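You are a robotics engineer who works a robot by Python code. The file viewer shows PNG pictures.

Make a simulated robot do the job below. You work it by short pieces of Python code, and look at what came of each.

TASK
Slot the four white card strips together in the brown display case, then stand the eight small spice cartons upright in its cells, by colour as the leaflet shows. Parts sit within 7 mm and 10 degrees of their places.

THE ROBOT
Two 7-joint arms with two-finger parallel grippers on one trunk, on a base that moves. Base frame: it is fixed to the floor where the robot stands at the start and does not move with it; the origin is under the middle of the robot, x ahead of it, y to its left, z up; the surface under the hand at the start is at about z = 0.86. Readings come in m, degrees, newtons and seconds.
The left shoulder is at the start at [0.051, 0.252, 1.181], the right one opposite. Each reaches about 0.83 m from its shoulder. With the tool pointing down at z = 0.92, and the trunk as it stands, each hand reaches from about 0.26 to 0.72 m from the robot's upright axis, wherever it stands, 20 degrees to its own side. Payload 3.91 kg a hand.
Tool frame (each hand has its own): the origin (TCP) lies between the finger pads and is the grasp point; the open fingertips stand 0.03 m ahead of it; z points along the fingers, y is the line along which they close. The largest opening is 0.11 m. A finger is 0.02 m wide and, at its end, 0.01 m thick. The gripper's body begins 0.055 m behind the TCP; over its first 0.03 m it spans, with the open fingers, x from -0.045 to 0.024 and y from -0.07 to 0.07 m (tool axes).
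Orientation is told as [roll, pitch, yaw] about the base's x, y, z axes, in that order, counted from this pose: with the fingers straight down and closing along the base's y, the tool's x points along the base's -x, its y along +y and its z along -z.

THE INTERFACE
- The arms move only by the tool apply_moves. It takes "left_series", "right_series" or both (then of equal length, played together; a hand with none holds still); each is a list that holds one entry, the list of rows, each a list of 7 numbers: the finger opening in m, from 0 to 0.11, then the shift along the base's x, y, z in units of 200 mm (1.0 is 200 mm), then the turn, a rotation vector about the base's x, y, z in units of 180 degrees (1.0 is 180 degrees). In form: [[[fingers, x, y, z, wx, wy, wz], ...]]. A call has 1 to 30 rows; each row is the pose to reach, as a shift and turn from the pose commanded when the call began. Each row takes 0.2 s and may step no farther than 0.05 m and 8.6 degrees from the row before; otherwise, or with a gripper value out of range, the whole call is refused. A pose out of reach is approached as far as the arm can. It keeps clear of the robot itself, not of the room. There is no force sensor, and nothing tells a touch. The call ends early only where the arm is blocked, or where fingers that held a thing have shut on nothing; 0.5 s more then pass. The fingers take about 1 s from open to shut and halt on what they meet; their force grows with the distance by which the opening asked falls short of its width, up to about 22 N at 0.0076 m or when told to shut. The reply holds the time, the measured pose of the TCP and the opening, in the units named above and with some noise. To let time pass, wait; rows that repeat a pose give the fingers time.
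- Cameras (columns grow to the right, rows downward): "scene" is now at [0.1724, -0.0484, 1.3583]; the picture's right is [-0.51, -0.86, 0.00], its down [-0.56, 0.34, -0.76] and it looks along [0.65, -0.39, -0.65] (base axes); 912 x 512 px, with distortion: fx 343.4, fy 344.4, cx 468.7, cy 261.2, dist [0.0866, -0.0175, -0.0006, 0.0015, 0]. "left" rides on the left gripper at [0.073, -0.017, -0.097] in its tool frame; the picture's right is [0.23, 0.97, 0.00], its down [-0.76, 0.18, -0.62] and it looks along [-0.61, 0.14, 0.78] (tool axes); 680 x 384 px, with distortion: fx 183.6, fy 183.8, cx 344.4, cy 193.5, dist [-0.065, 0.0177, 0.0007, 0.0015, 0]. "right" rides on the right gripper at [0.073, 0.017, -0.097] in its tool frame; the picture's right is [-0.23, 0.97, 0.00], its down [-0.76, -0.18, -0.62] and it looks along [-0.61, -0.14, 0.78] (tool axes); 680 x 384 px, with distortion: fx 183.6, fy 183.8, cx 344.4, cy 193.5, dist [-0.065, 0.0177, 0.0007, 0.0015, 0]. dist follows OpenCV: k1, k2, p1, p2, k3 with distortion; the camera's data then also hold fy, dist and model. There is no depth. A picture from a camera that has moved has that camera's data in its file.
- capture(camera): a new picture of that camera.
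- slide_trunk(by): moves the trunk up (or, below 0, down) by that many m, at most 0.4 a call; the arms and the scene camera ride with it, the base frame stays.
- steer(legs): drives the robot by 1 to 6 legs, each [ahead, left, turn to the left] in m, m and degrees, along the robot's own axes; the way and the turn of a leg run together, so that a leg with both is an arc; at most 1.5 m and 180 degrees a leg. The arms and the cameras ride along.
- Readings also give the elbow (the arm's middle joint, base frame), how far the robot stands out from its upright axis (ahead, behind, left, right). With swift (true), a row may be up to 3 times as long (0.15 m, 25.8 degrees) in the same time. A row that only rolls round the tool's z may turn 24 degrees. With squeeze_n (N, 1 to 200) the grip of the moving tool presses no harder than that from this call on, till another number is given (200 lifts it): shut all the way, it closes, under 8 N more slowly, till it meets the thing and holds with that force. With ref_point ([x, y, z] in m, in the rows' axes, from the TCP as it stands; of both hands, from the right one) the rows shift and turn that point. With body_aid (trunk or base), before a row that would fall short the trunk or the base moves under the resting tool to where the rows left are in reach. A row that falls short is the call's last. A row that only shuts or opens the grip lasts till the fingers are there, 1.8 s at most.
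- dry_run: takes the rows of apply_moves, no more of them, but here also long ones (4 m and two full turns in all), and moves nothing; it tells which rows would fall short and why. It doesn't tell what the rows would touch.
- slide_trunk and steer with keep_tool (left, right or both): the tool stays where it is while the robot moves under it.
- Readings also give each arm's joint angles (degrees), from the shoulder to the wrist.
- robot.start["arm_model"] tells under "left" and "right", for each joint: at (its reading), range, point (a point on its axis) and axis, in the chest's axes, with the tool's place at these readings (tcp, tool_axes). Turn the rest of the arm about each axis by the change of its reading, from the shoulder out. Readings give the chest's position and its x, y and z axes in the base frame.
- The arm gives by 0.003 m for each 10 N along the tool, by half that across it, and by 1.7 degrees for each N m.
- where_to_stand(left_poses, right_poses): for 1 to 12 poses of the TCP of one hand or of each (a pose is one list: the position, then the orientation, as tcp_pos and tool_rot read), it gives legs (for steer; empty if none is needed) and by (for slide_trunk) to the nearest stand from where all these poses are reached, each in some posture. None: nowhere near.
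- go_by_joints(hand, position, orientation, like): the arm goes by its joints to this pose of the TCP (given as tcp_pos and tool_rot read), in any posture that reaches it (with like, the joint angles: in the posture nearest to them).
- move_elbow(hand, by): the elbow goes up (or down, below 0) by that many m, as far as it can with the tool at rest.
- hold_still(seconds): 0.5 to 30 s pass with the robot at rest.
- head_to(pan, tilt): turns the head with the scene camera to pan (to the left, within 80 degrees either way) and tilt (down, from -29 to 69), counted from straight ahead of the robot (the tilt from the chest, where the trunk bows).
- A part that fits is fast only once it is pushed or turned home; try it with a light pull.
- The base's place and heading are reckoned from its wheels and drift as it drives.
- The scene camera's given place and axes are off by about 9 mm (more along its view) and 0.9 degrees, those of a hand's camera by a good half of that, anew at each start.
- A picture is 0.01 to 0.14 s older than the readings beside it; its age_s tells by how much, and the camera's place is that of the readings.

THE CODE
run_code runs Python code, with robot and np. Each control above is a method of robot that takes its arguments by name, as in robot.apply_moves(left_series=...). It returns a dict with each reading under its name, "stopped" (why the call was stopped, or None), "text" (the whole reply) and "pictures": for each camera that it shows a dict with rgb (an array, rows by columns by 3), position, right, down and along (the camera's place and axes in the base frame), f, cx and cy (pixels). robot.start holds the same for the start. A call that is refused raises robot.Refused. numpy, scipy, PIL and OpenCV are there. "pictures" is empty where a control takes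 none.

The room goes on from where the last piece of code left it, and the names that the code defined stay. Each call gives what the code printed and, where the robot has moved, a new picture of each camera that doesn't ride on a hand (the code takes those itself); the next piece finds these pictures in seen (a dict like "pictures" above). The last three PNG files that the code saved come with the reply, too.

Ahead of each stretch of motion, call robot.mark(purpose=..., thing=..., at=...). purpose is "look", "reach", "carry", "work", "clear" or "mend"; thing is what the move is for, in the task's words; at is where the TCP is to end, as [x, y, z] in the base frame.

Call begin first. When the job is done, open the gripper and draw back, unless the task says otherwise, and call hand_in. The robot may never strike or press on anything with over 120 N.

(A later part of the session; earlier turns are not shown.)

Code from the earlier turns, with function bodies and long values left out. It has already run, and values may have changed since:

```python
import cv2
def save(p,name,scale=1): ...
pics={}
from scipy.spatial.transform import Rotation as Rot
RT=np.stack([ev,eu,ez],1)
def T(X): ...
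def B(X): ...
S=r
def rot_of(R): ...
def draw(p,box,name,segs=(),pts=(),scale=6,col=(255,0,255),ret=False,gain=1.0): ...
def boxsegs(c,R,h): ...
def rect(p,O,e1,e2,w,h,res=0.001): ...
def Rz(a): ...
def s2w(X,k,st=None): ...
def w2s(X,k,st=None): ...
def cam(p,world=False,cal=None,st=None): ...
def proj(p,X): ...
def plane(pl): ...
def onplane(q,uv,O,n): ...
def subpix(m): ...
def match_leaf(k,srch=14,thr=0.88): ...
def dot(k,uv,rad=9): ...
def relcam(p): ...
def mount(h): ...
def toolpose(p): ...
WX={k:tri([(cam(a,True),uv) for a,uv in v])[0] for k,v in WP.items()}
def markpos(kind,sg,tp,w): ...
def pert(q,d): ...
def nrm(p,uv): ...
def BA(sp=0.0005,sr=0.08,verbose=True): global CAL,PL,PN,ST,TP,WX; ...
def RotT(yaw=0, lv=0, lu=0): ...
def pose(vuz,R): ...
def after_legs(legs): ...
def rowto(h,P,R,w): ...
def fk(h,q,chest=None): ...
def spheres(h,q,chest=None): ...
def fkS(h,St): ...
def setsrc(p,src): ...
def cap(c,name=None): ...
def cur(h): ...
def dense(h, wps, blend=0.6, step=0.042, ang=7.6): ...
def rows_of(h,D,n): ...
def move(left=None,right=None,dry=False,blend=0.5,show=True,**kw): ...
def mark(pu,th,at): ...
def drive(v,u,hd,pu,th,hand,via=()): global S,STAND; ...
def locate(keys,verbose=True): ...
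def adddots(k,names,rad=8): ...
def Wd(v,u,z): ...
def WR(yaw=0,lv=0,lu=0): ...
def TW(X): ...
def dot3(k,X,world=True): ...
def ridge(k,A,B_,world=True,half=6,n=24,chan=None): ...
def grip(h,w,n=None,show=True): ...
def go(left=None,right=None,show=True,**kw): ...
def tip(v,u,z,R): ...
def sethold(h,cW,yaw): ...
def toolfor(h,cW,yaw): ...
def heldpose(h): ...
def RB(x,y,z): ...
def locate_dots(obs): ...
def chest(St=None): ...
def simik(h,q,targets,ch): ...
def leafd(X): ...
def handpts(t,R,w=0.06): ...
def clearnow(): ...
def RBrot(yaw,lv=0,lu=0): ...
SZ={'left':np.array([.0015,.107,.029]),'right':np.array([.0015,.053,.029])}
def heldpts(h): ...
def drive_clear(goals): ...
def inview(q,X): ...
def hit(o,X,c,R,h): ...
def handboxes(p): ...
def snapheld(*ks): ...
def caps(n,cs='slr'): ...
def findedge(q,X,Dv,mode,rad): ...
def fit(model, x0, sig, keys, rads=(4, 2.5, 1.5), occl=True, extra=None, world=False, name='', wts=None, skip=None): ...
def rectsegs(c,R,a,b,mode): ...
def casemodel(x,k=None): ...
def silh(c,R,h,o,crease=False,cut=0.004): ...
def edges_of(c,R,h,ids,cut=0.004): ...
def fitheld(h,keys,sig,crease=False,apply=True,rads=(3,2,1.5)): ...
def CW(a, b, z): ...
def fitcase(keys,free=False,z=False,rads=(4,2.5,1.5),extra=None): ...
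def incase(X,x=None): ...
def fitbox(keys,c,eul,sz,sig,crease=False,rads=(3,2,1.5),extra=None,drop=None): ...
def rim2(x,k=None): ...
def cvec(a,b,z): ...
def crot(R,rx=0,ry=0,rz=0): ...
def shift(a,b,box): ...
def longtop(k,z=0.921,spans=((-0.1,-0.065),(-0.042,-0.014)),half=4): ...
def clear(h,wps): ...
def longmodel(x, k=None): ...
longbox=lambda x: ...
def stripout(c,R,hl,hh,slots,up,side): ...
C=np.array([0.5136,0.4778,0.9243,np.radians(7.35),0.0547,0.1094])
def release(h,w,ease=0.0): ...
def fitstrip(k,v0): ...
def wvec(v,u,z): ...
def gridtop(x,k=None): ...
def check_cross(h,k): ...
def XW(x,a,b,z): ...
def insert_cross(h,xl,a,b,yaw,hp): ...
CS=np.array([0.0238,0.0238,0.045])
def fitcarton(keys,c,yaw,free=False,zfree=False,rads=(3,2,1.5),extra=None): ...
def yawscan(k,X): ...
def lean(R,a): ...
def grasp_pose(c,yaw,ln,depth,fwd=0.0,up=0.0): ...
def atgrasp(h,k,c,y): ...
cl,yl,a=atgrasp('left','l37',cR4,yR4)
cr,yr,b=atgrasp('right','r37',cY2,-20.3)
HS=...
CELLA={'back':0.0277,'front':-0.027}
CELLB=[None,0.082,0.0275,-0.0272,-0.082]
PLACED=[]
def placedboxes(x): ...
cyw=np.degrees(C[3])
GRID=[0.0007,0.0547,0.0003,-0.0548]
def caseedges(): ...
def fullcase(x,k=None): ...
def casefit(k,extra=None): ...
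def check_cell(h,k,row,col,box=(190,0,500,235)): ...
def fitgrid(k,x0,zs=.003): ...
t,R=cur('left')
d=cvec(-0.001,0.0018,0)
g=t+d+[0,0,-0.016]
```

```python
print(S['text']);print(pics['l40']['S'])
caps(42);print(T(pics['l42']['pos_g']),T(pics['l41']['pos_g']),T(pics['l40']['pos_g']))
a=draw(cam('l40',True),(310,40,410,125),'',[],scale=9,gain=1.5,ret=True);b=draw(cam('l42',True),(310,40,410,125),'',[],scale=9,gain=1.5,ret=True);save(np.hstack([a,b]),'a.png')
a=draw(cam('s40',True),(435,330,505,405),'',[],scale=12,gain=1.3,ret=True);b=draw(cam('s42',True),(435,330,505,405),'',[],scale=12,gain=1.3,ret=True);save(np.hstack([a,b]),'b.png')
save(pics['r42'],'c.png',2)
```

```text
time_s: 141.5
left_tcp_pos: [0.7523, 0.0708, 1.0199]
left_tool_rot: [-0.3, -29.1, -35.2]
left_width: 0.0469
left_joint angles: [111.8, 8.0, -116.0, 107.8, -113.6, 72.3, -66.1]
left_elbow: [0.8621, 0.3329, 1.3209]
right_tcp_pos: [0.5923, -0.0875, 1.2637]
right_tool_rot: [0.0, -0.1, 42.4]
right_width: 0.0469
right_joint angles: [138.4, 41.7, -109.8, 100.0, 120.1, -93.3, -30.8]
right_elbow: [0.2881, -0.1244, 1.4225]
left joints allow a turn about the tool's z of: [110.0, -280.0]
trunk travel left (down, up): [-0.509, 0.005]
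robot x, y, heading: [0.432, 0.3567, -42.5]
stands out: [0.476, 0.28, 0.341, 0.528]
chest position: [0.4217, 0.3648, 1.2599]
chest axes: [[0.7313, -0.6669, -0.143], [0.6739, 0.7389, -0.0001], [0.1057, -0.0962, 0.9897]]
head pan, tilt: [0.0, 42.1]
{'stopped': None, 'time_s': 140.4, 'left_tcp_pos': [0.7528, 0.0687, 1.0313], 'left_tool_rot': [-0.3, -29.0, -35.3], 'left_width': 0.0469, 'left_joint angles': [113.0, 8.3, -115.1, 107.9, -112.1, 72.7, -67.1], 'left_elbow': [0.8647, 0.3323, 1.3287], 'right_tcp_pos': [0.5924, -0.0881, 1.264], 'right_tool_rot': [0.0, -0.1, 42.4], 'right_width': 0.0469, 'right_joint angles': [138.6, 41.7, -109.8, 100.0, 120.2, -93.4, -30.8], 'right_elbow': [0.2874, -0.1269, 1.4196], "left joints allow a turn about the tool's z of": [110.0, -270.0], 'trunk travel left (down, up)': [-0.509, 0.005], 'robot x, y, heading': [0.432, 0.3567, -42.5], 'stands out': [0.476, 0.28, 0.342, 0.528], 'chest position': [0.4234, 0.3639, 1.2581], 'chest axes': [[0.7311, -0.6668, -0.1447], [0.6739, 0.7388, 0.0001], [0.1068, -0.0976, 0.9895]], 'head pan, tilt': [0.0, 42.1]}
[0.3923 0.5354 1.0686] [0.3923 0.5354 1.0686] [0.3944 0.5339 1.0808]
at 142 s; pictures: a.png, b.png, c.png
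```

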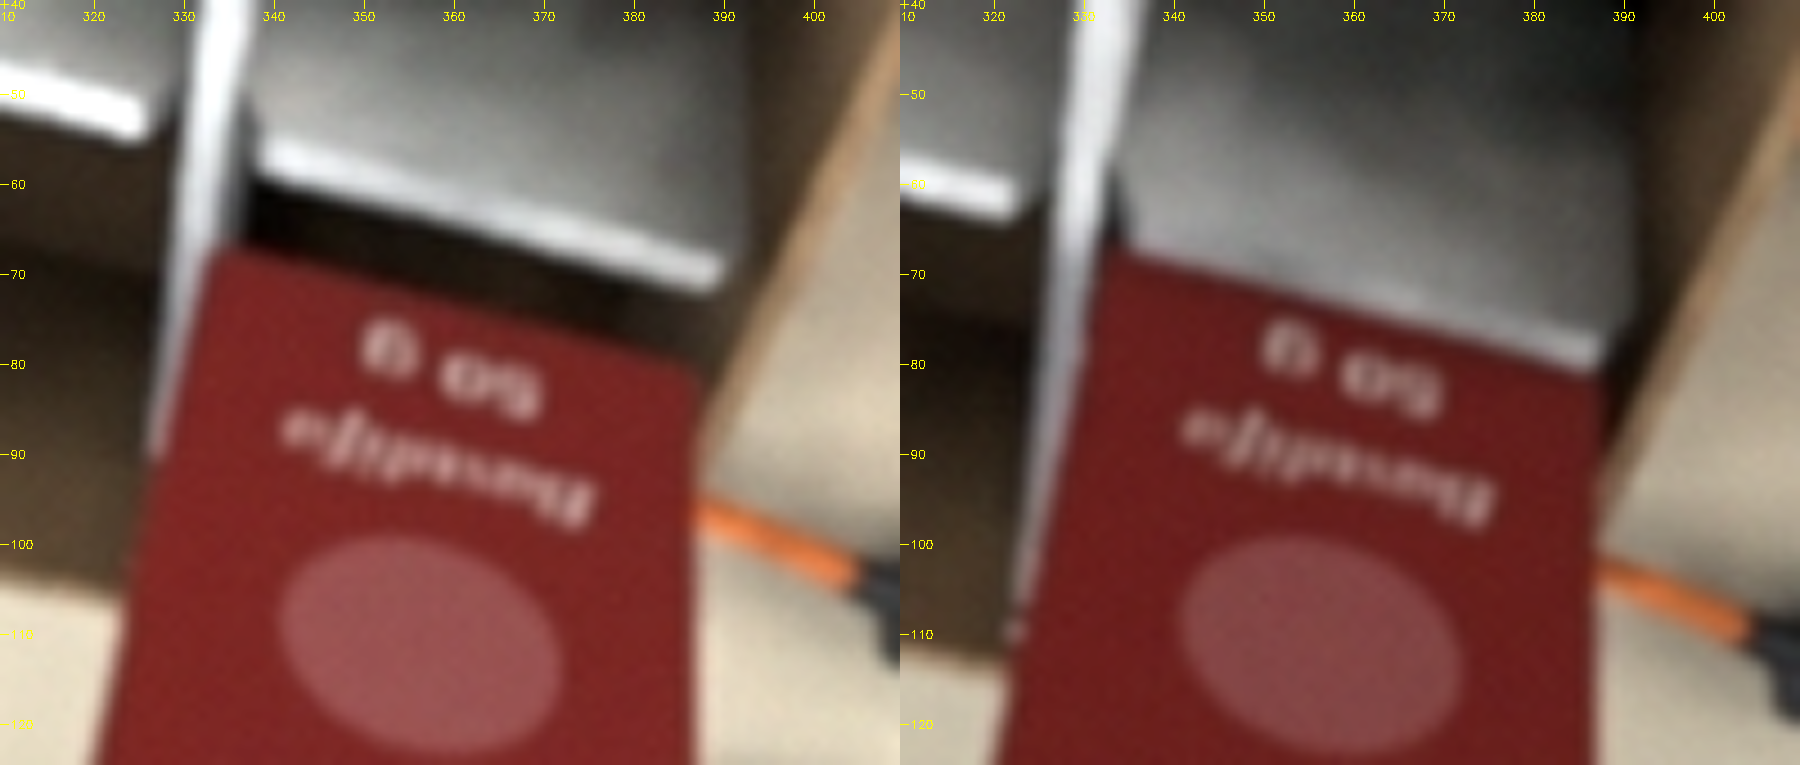

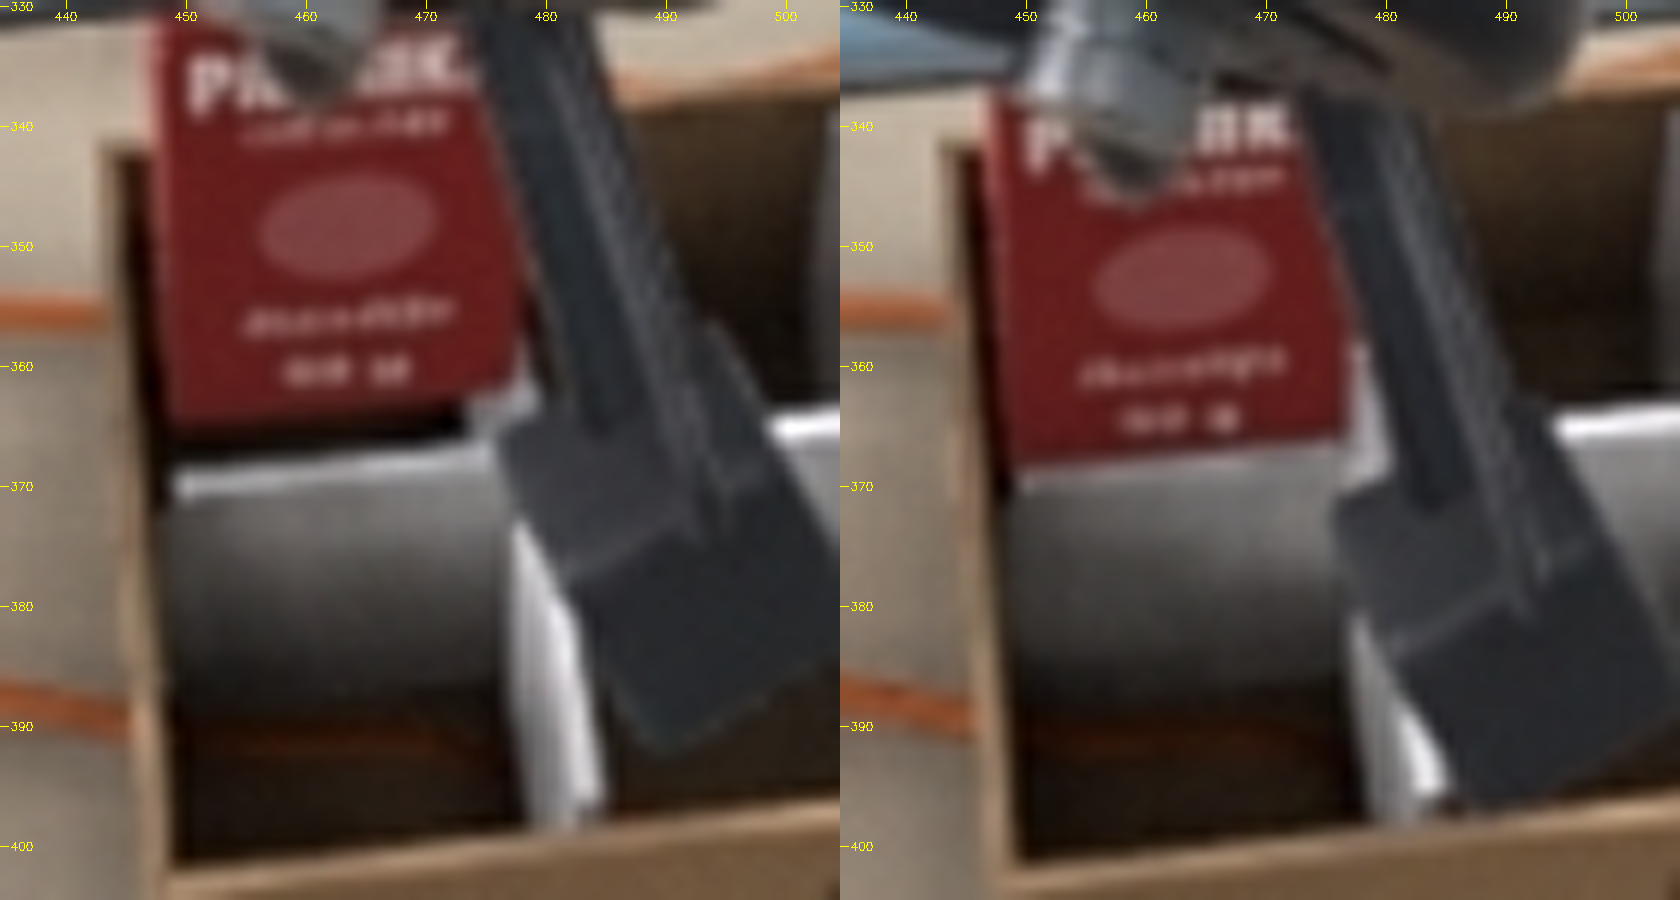

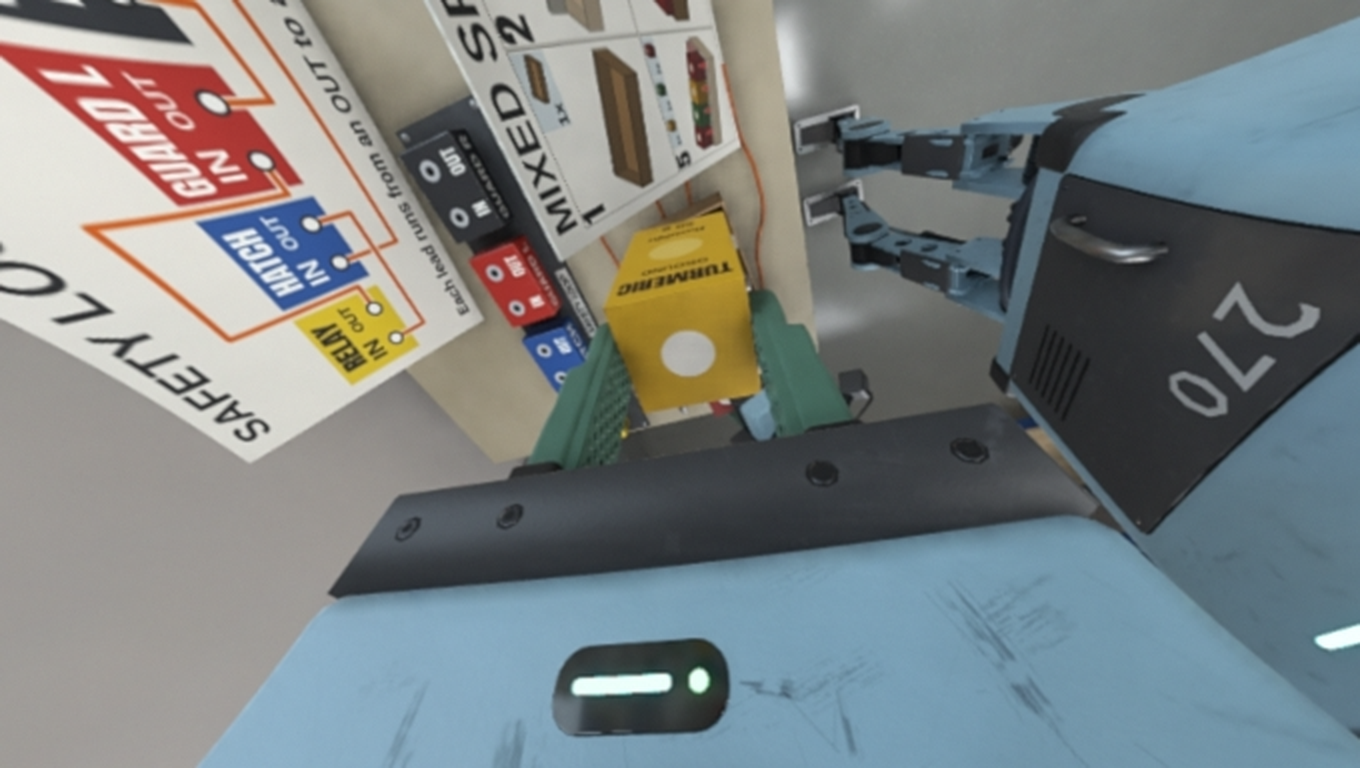

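```python
CS=np.array([0.0235,0.0235,0.045])
for h,k,c,y in [('left','l37',cl,yl),('right','r37',cr,yr)]: print(fitcarton([k],c,y,zfree=True,rads=(2,1.5)))
SZ['left']=CS.copy();SZ['right']=CS.copy()
fitheld('left',['l39'],HS,crease=True);fitheld('right',['r39','r38'],HS,crease=True)
t,R=cur('left');d=cvec(0.0018,0.0012,0);g=t+d+[0,0,-0.008]
mark('mend','red spice carton',g)
go(left=[(t+[0,0,0.007],R,None,.15),(t+d+[0,0,0.007],R,None,.06),(g,R,None,.14)],show=False);caps(43);print('err',T(cur('left')[0]-g)*1000)
hp,he,x=check_cell('left','l43','back',1)
```

```text
box {'l37': (67, 0.24)}
(array([0.9735, 0.5372, 0.9047]), np.float64(12.237765168536288), array([0.0235, 0.0235, 0.045 ]))
box {'r37': (66, 0.12)}
(array([0.7138, 0.1219, 0.9051]), np.float64(-19.724685735353177), array([0.0235, 0.0235, 0.045 ]))
held left {'l39': (54, 0.12)}
  d mm [-1.1921 -0.1505  0.8459] deg [ 0.0791 -0.2984 -0.1032] size [0.0235 0.0235 0.045 ]
  in tool [16.173   0.0216 53.4594] [-179.7161  -28.6502  179.7622]
held right {'r39': (53, 0.11), 'r38': (52, 0.15)}
  d mm [-0.2014 -0.1477 -0.9274] deg [ 0.0246  0.2978 -1.0961] size [0.0235 0.0235 0.045 ]
  in tool [-1.3564 -0.3341 57.5717] [ 179.9057   -0.1449 -179.8597]
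{"left joints allow a turn about the tool's z of": [110.0, -280.0]}
!! off left [ 0.0021 -0.0007 -0.0049]
err [ 2.0915 -0.702  -4.9   ]
 {'l43': (207, 0.33)}
case [0.5137 0.4771 0.9254] 7.11 | carton foot off cell mm [ 1.6  0.9 42.9] rot [-0.1 -0.2  7.1]
at 143 s; pictures: scene, a.png
```

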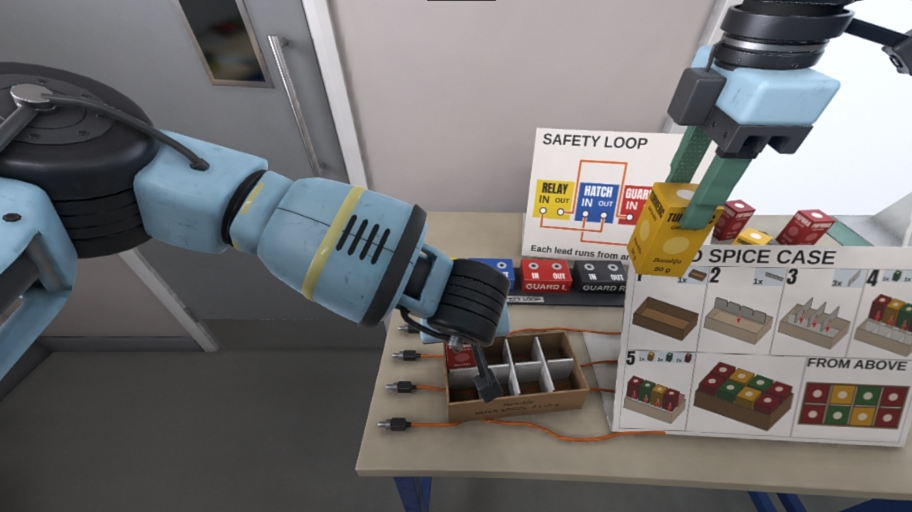

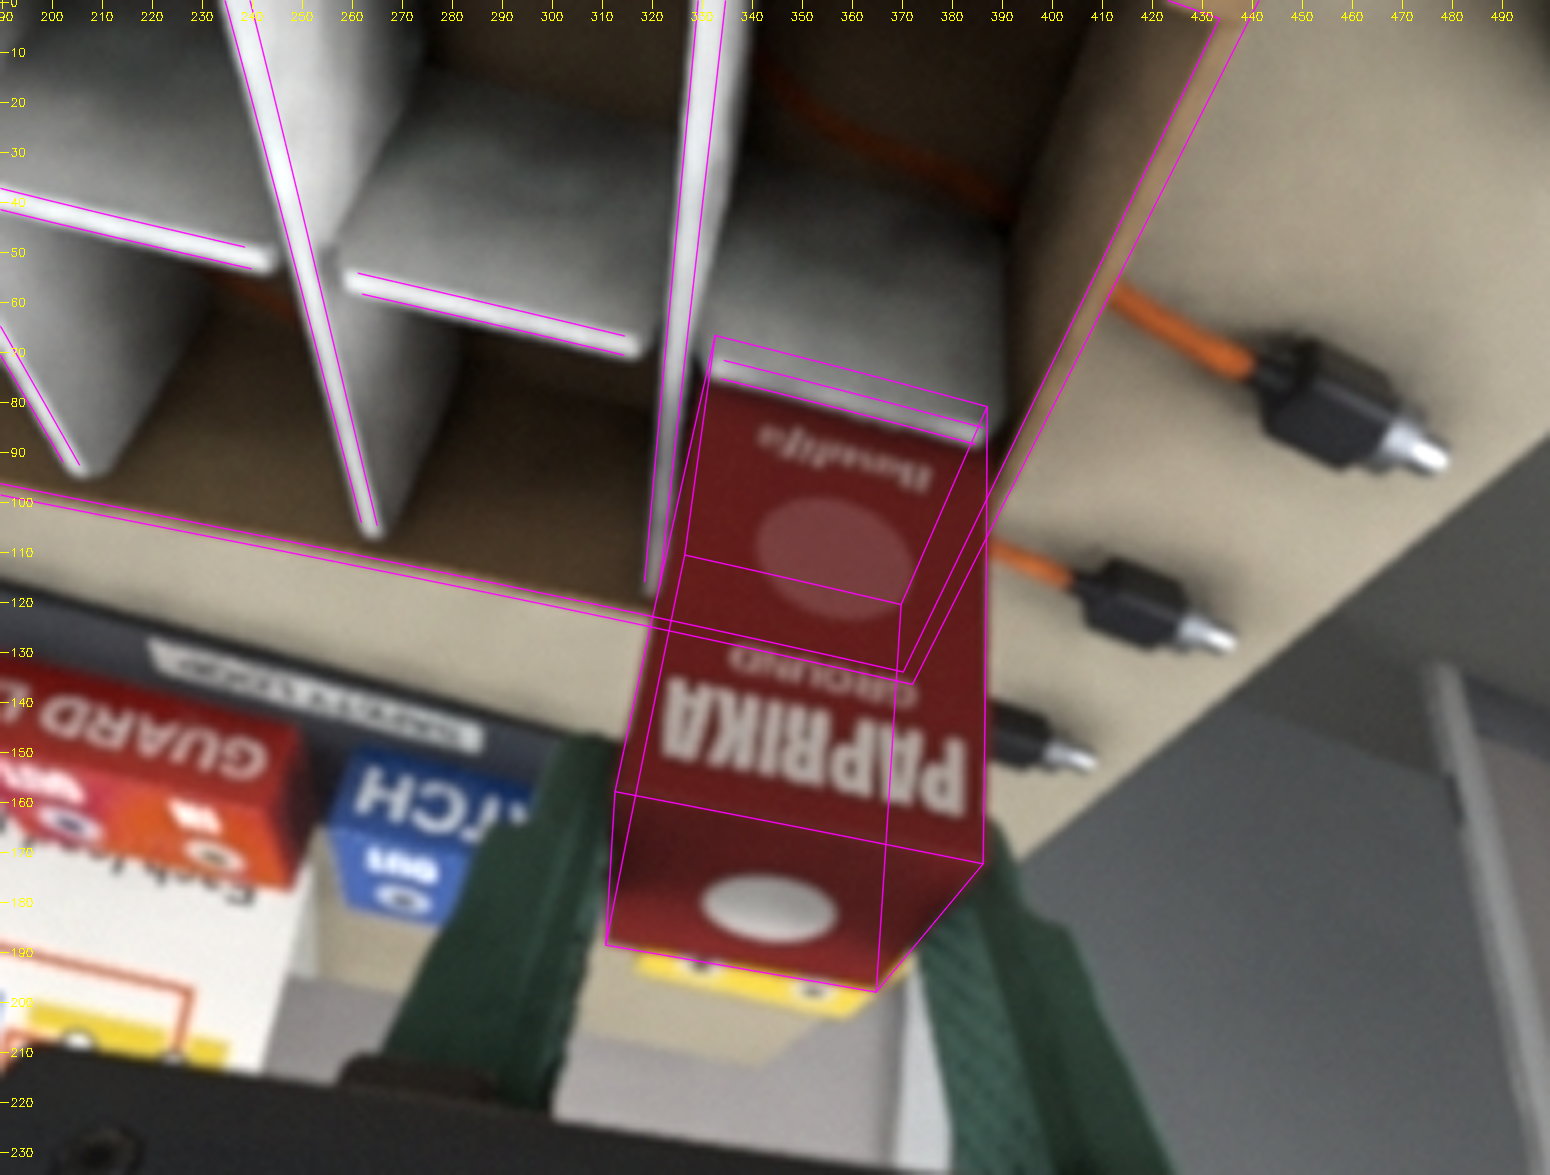

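```python
C=np.array([0.5140,0.4778,0.923,np.radians(7.35),0.055,0.110]);GRID[:]=[0.0004,0.0546,-0.0005,-0.0556]
CELLA={'back':0.0277,'front':-0.0273};CELLB=[None,0.0823,0.027,-0.028,-0.0828];ZC=0.908
def caseedges():
    o=[]
    for b0,b1 in[(-.103,-.062),(-.047,-.008),(.008,.047),(.062,.103)]:
        for s_ in(-1,1): o.append(([GRID[0]+s_*.0015,b0,-.002],[GRID[0]+s_*.0015,b1,-.002],[-s_,0,0],1))
    for b in GRID[1:]:
        for s_ in(-1,1): o.append(([-.047,b+s_*.0015,-.002],[.047,b+s_*.0015,-.002],[0,-s_,0],1))
    for e,kind in[(-.0015,1),(.0015,0)]:
        a,b=C[4]+e,C[5]+e
        for s_ in(-1,1): o+=[([s_*a,-b,0],[s_*a,b,0],[s_,0,0],kind),([-a,s_*b,0],[a,s_*b,0],[0,s_,0],kind)]
    return o
def check_cell(h,k,row,col,box=(190,0,500,235)):
    hp,he=heldpose(h);x=casefit(k,placedboxes);x=fitgrid(k,x,.0002)
    A=[-0.055,x[4],0.055];Bb=[0.11,x[5],x[6],x[7],-0.11];i=1 if row=='back' else 0
    ca,cb=(A[i]+A[i+1])/2,(Bb[col-1]+Bb[col])/2
    Rr=Rot.from_euler('xyz',he,degrees=True).as_matrix()
    d=(incase(hp-Rr[:,2]*0.045,x)-[ca,cb,x[2]-0.060])*1000
    print('=> carton foot off cell mm',d.round(1),'rot',he.round(1))
    G0=list(GRID);GRID[:]=x[4:8];sg=[s[:2] for s in fullcase(x)]+boxsegs(B(hp),RT@Rr,CS);GRID[:]=G0
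    draw(cam(k,True),box,'a.png',sg,scale=5,gain=1.3)
    return hp,he,x,XW(x,ca,cb,x[2]-0.015)
for k in ['l40','l41','l34','s39']: fitgrid(k,casefit(k),.0005)
hp,he,x,cc=check_cell('left','l43','back',1)
t,R=cur('left');g=t+cvec(0,-0.0003,0.9075-hp[2])
mark('carry','red spice carton',g)
go(left=[(g+[0,0,.005],R,None,.3),(g,R,None,.1)],show=False);caps(44);print('err',T(cur('left')[0]-g)*1000)
hp,he,x,cc=check_cell('left','l44','back',1)
```

```text
{'l40': (180, 0.41)}
 {'l40': (178, 0.32)}
l40 [0.5133 0.4777 0.9252] 7.16 [ -0.   54.8   0.1 -54.5]
 {'l41': (190, 0.32)}
 {'l41': (190, 0.31)}
l41 [0.5131 0.478  0.9243] 7.24 [  0.2  54.8  -0.  -54.6]
 {'l34': (265, 0.3)}
 {'l34': (293, 0.27)}
l34 [0.5157 0.4782 0.9227] 7.44 [  0.2  53.8  -1.3 -56.5]
 {'s39': (243, 0.23)}
 {'s39': (235, 0.12)}
s39 [0.5152 0.4783 0.9229] 7.43 [  0.8  54.1  -1.5 -56.7]
 {'l43': (206, 0.35)}
 {'l43': (205, 0.32)}
l43 [0.5145 0.4768 0.9247] 7.07 [  0.2  55.    0.3 -54.4]
=> carton foot off cell mm [ 1.   0.8 42.7] rot [-0.1 -0.2  7.1]
{"left joints allow a turn about the tool's z of": [120.0, -280.0]}
!! off left [-0.0026  0.0012  0.0027]
err [-2.5643  1.2161  2.6826]
 {'l44': (239, 0.3)}
 {'l44': (240, 0.28)}
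l44 [0.514  0.479  0.9243] 7.09 [  0.1  54.3  -0.9 -56.2]
=> carton foot off cell mm [-1.1  0.1  0.9] rot [-0.1 -0.2  7.1]
at 145 s; pictures: scene, a.png
```

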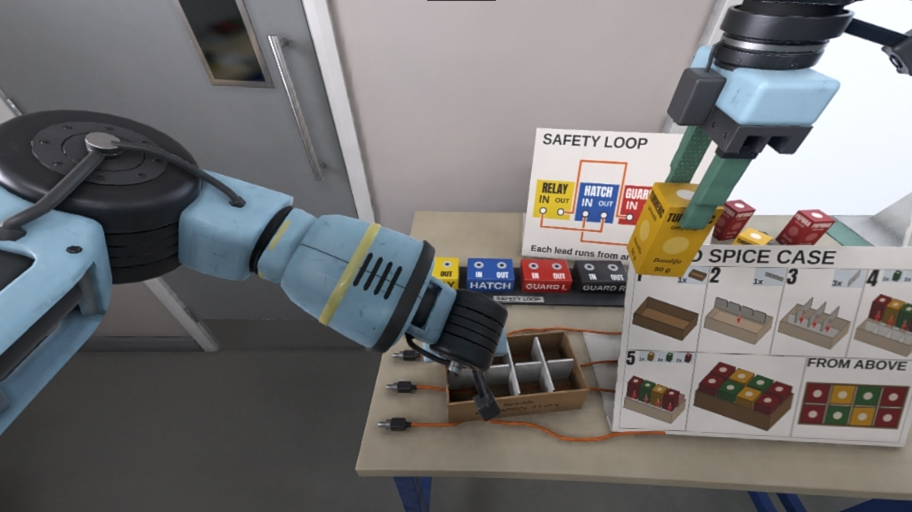

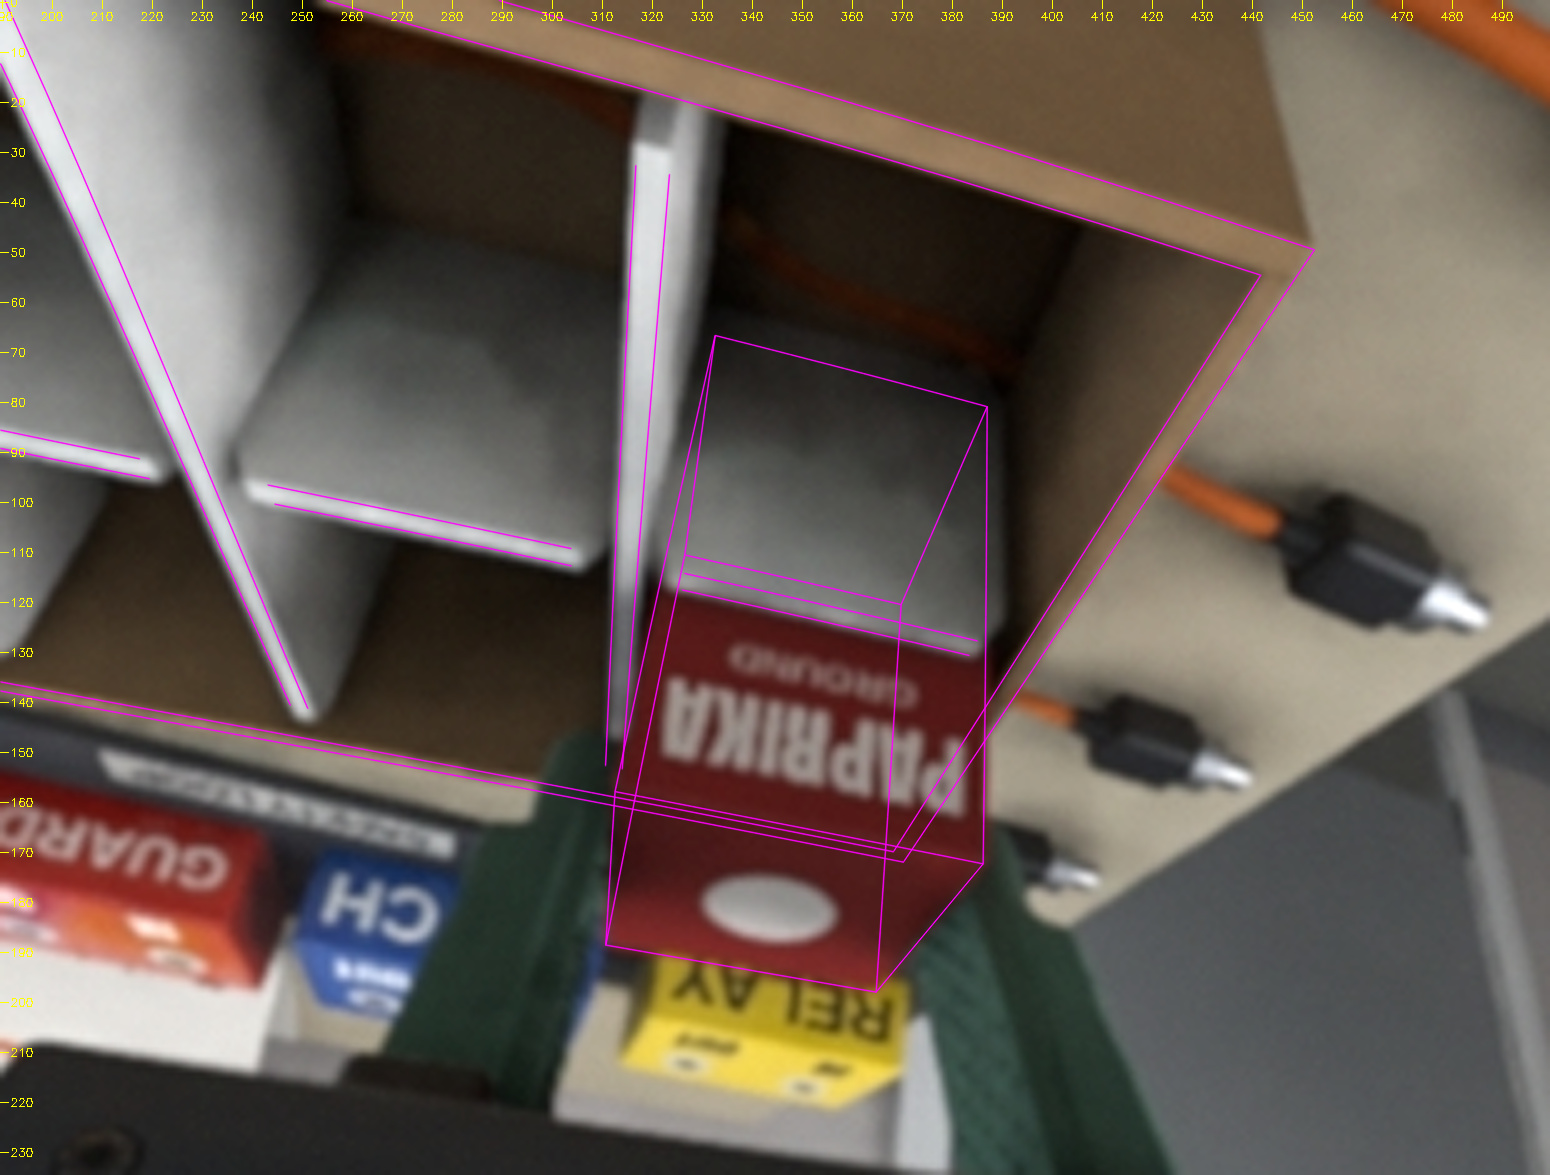

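```python
GRID[:]=[0.0002,0.0543,-0.0009,-0.0562];CELLB=[None,0.0822,0.0267,-0.0285,-0.083]
t,R=cur('left');gl=RB(0.33,0.22,1.13)
mark('clear','red spice carton',t+[0,0,0.04])
release('left',0.062,0.001);PLACED.append((0.0277,0.0823))
go(left=[(t+[0,0,0.04],R,0.066,.6)],show=False)
wl=[(t+wvec(-.06,.10,0.11),lean(WR(0),15),0.07,1.1),(gl,RBrot(-10),0.072)]
p1,R1=toolfor('right',CW(CELLA['back']-.01,CELLB[2]-.02,1.06),cyw+90);p2,_=toolfor('right',CW(CELLA['back'],CELLB[2],0.923+0.045+0.008),cyw+90)
p15,_=toolfor('right',CW(CELLA['back'],CELLB[2]-.002,1.015),cyw+90)
wr=[(p1,R1,None,.8),(p15,R1,None,.7),(p2,R1,None,.5)]
if min(clear('left',wl),clear('right',wr))>0.03:
    mark('carry','yellow spice carton',p2);go(left=wl,right=wr);caps(45);hp,he,x,cc=check_cell('right','r45','back',2)
    draw(cam('s45',True),(425,290,595,425),'b.png',[],scale=8,gain=1.3)
```

```text
released 0.0622 None
{"left joints allow a turn about the tool's z of": [110.0, -280.0]}
left leaflet clearance arm 0.240 (end 0.462) hand 0.201 (end 0.415) q [ 128.   53. -112.  129.  -74.   81. -119.] elbow [0.2939 1.0556 1.3584]
right leaflet clearance arm 0.119 (end 0.119) hand 0.052 (end 0.089) q [ 114.   15. -116.   92.  105.  -68.  -27.] elbow [0.4162 0.2433 1.3303]
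t 149.8 stopped None
left T [0.3953 0.7807 1.1297] rot [0.2, -0.2, -52.5] w 0.0713 q [128.5, 52.5, -111.9, 129.2, -74.5, 81.1, -118.0] elbT [0.2677 1.0582 1.3618]
right T [0.5205 0.5139 1.033 ] rot [0.1, -0.2, 54.9] w 0.0469 q [113.4, 15.3, -115.8, 92.2, 105.0, -68.3, -26.7] elbT [0.4003 0.2459 1.3272]
robot T [0.0688 0.556 ] -42.5 trunk [-0.509, 0.005] out [0.509, 0.28, 0.571, 0.386] head [0.0, 42.1]
{"left joints allow a turn about the tool's z of": [50.0, -300.0], "right joints allow a turn about the tool's z of": [210.0, -140.0]}
 {'r45': (172, 0.23)}
 {'r45': (168, 0.21)}
r45 [0.5146 0.4805 0.9221] 7.37 [ -0.2  54.5  -1.1 -56.3]
=> carton foot off cell mm [-0.  -2.6 68.3] rot [ 0.  -0.1 97.2]
at 150 s; pictures: scene, a.png, b.png
```

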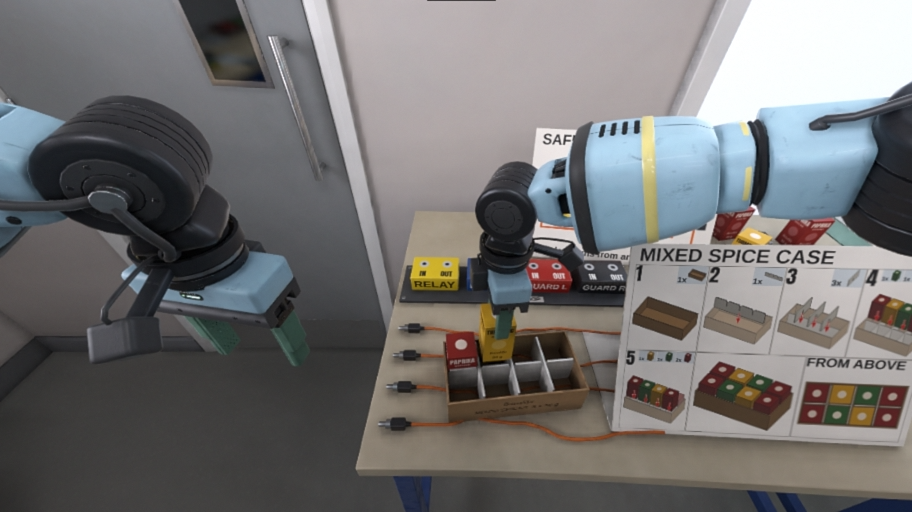

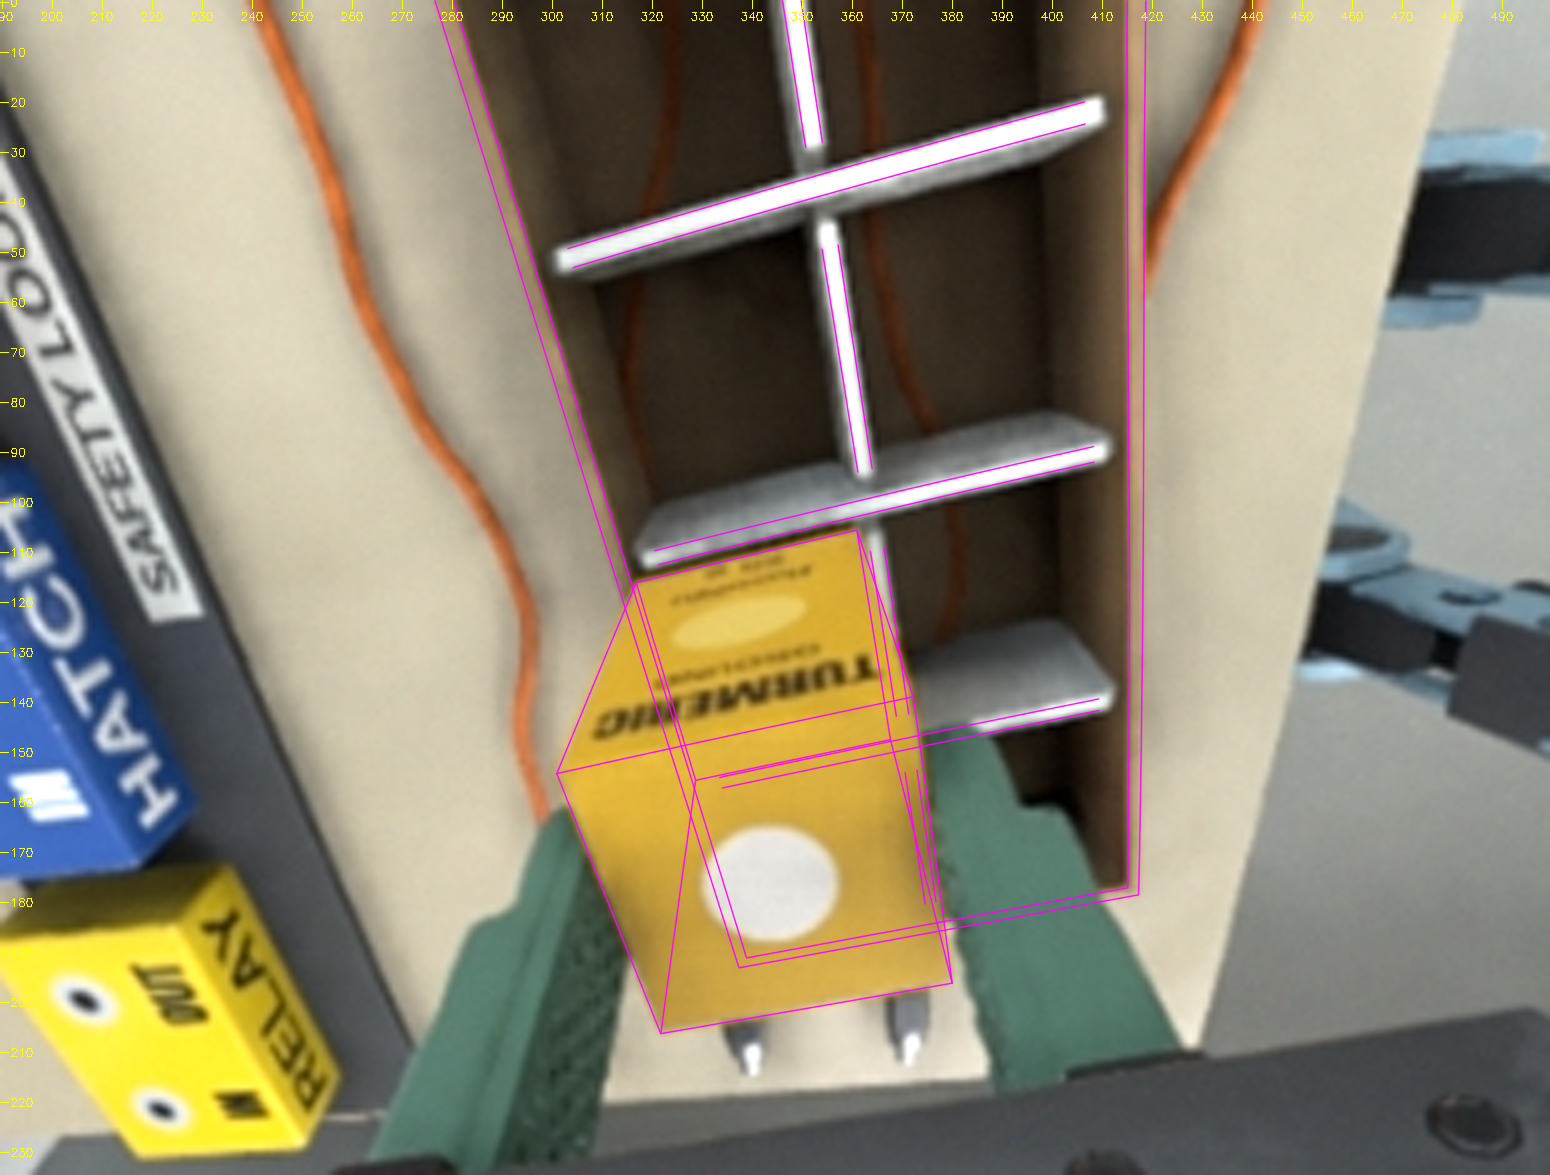

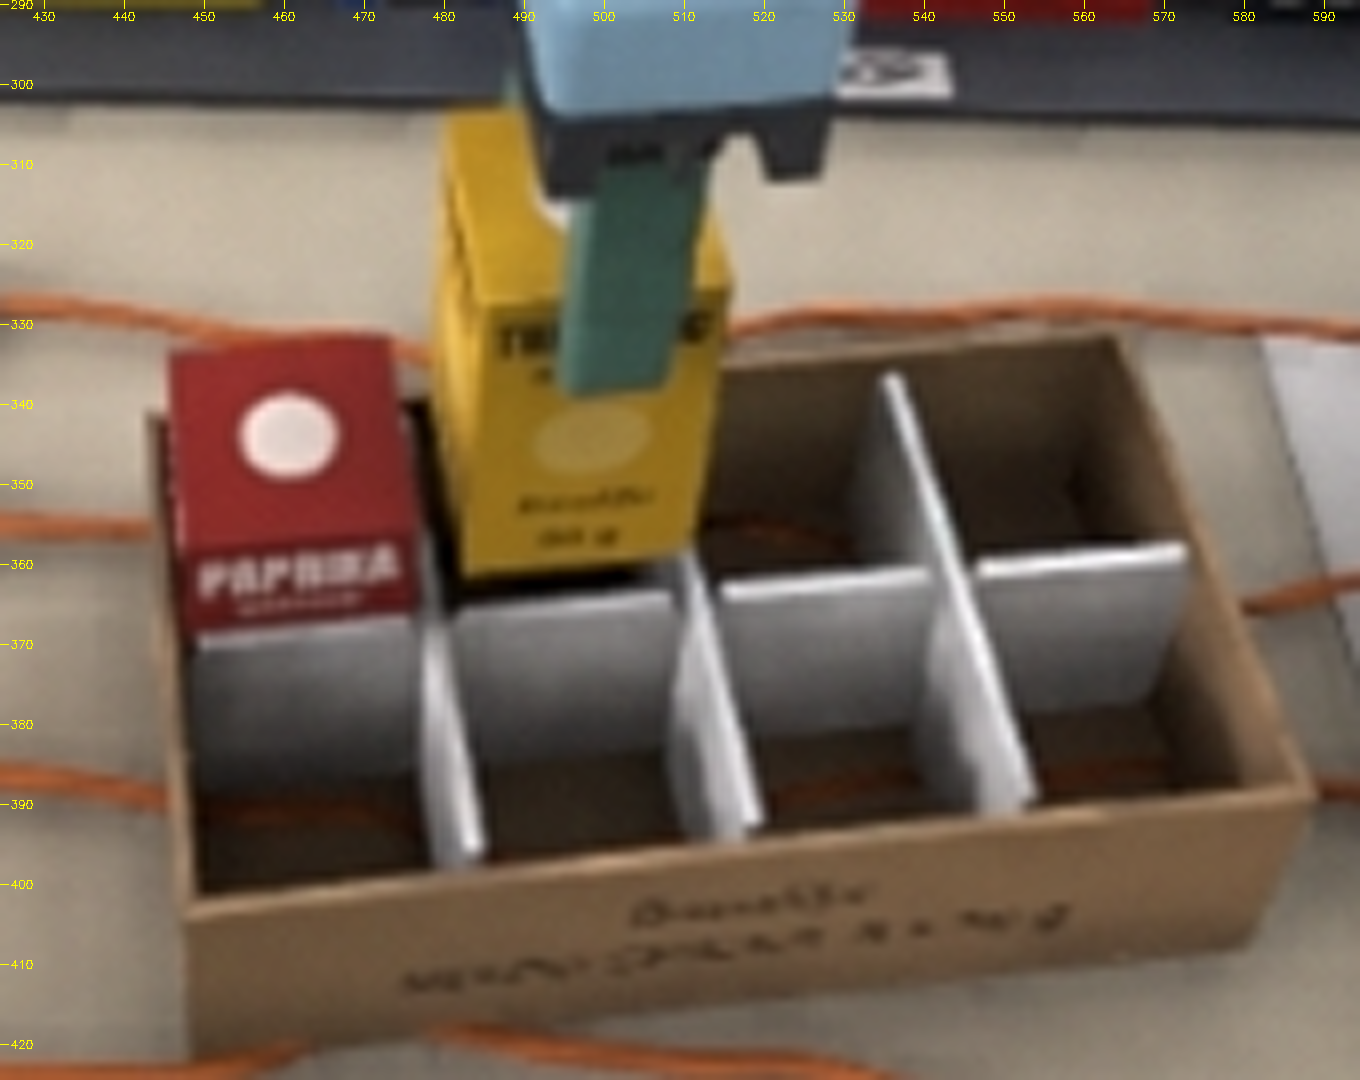

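```python
def scene_check(h,k,row,col):
    hp,he=heldpose(h)
    x=fit(casemodel,C,[.01,.01,1e-6,.003,1e-6,1e-6],[k],(3,2,1.5),world=True,name='case',extra=placedboxes)
    c,e,_=fitbox([k],hp,he,CS,[.003,.003,1e-6,1e-6,1e-6,1e-6,1e-6,1e-6,1e-6],crease=False,rads=(2.5,1.5),drop=h,extra=lambda _:placedboxes(x))
    d=(incase(c,x)[:2]-[CELLA[row],CELLB[col]])*1000;print('=> scene: off cell mm',d.round(1));return d
def lower(h,hp,cc,yaw,th,stop=0.0):
    P=lambda z:toolfor(h,[cc[0],cc[1],z],yaw)
    zf=cc[2]+stop-(0.0005 if stop==0 else 0);g,R=P(zf);mark('carry',th,g)
    go(**{h:[(P(hp[2]-0.003)[0],R,None,.12),(P(hp[2]-0.016)[0],R,None,.15),(P(zf+0.005)[0],R,None,.3),(g,R,None,.1)]},show=False)
    print('err',T(cur(h)[0]-g)*1000)
d=scene_check('right','s45','back',2)
if abs(d[1]+2.6)<1.5:
    lower('right',hp,cc-[0,0.0003,0],cyw+90,'yellow spice carton');caps(46)
    fitheld('right',['r46'],[.002,.002,.002,1e-6,1e-6,1e-6,1e-6,1e-6,1e-6],crease=True,apply=False)
    hp,he,x,cc=check_cell('right','r46','back',2)
```

```text
case {'s45': (97, 0.1)}
box {'s45': (37, 0.18)}
=> scene: off cell mm [-0.5 -2.9]
{"right joints allow a turn about the tool's z of": [210.0, -140.0]}
!! off right [-0.0005 -0.0003  0.0031]
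err [-0.485  -0.2584  3.1479]
held right {'r46': (35, 0.25)}
  d mm [-1.4362  1.1464  2.3488] deg [ 0. -0. -0.] size [0.0235 0.0235 0.045 ]
 {'r46': (181, 0.15)}
 {'r46': (181, 0.14)}
r46 [0.5136 0.4791 0.9242] 7.36 [ -0.2  54.2  -0.9 -56.1]
=> carton foot off cell mm [0.8 0.8 0.5] rot [-0.1  0.  97.7]
at 152 s; pictures: scene, a.png
```

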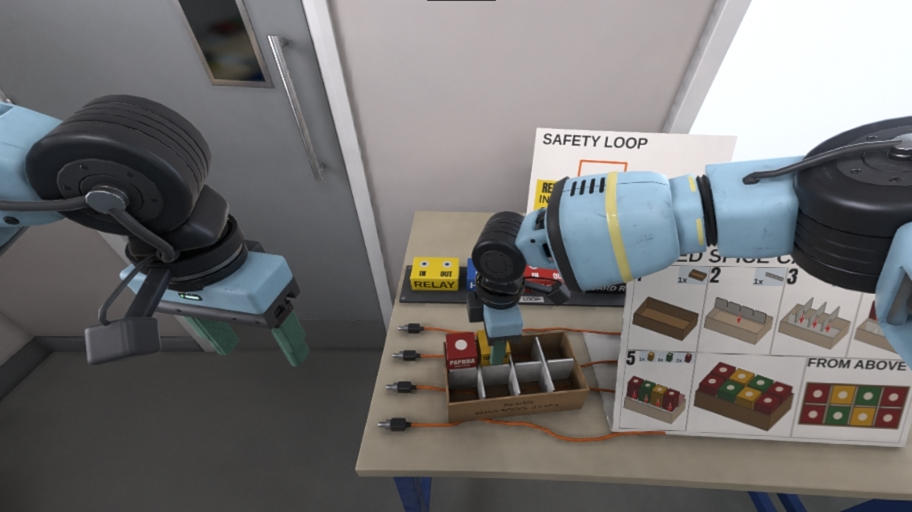

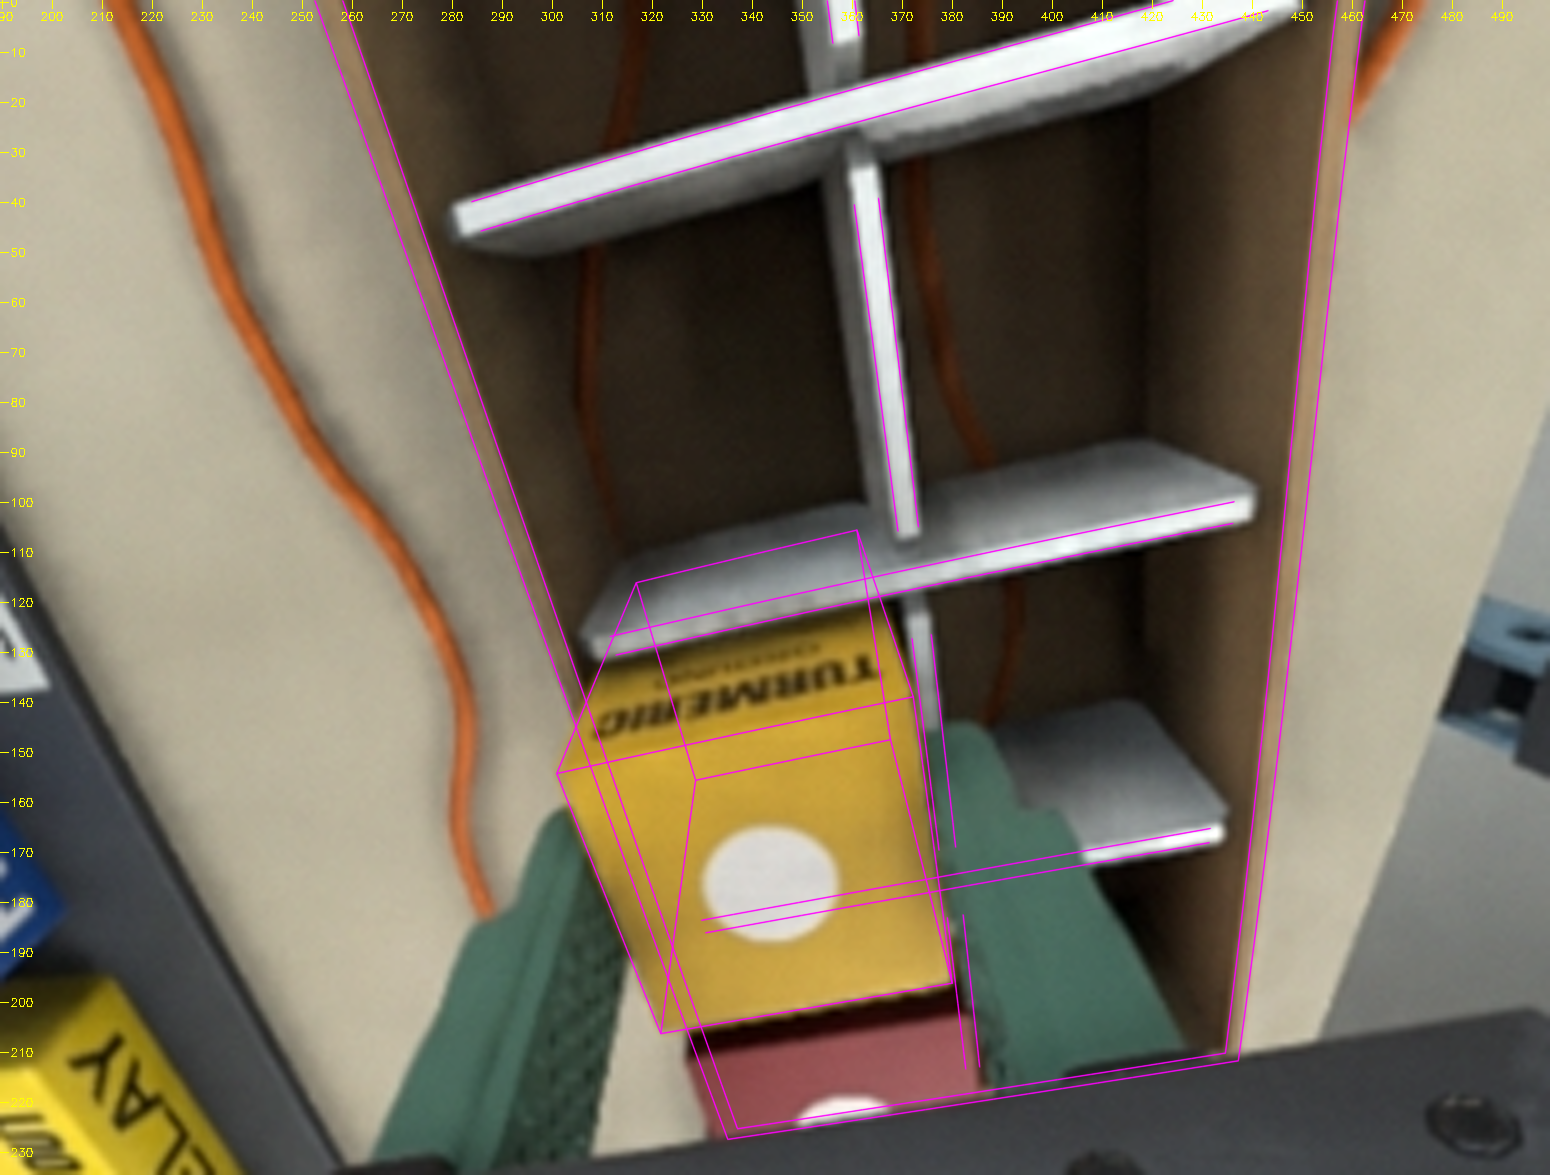

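```python
t,R=cur('right');gr=RB(0.38,-0.28,1.205)
mark('clear','yellow spice carton',gr)
release('right',0.062,0.002);PLACED.append((0.028,0.0272))
wr=[(t+[0,0,0.04],R,0.066,.6),(t+wvec(-.04,-.03,0.15),WR(75),0.07),(gr,lean(RBrot(-5),15),0.072)]
if clear('right',wr)>0.035:
    go(right=wr);caps(47)
    goals=[(0.08,-0.30,-0.3)]
    if drive_clear(goals)>0.045:
        drive(*goals[-1],'reach','green spice carton','left');caps(48)
        locate(['s48','l48']);print('robot',TW([*S['robot x, y, heading'][:2],0]))
        print(fitcarton(['l48'],T(WX['G1'])-[0,0,.045],-12.3))
```

```text
released 0.0619 None
right leaflet clearance arm 0.097 (end 0.250) hand 0.070 (end 0.112) q [ 152.   57. -128.  125.  104.  -77.   64.] elbow [0.2294 0.0366 1.4075]
t 156.6 stopped None
left T [0.3953 0.7808 1.1299] rot [0.2, -0.3, -52.5] w 0.0713 q [128.9, 52.6, -111.7, 129.4, -74.4, 81.3, -117.8] elbT [0.2666 1.061  1.3581]
right T [0.453  0.2801 1.205 ] rot [0.0, -14.7, -47.6] w 0.0709 q [146.4, 59.6, -119.9, 124.8, 102.4, -81.6, 65.0] elbT [0.2278 0.034  1.385 ]
robot T [0.0688 0.556 ] -42.5 trunk [-0.509, 0.005] out [0.409, 0.28, 0.572, 0.6] head [0.0, 42.1]
{"right joints allow a turn about the tool's z of": [110.0, -230.0]}
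drive: leaflet clearance 0.112, table leg 0.340
t 164.2 stopped None
left T [ 0.4107 -0.0572  1.1299] rot [0.3, -0.2, -51.7] w 0.0713 q [128.9, 52.6, -111.7, 129.4, -74.4, 81.3, -117.8] elbT [0.2805 0.2226 1.3576]
right T [ 0.4764 -0.5554  1.2045] rot [0.0, -14.6, -46.9] w 0.0709 q [146.4, 59.5, -119.9, 124.7, 102.4, -81.6, 64.9] elbT [ 0.2506 -0.8054  1.3856]
robot T [ 0.0893 -0.2857] -41.7 trunk [-0.508, 0.006] out [0.409, 0.28, 0.571, 0.601] head [0.0, 42.1]
stand 10 [104, 155] shift [ 0.0017 -0.0077] deg -1.12 rms 0.35
robot [ 0.091  -0.2934  0.    ]
box {'l48': (68, 0.12)}
(array([ 0.4623, -0.2942,  0.9046]), np.float64(-12.728360216511117), array([0.0235, 0.0235, 0.045 ]))
at 164 s; pictures: scene
```

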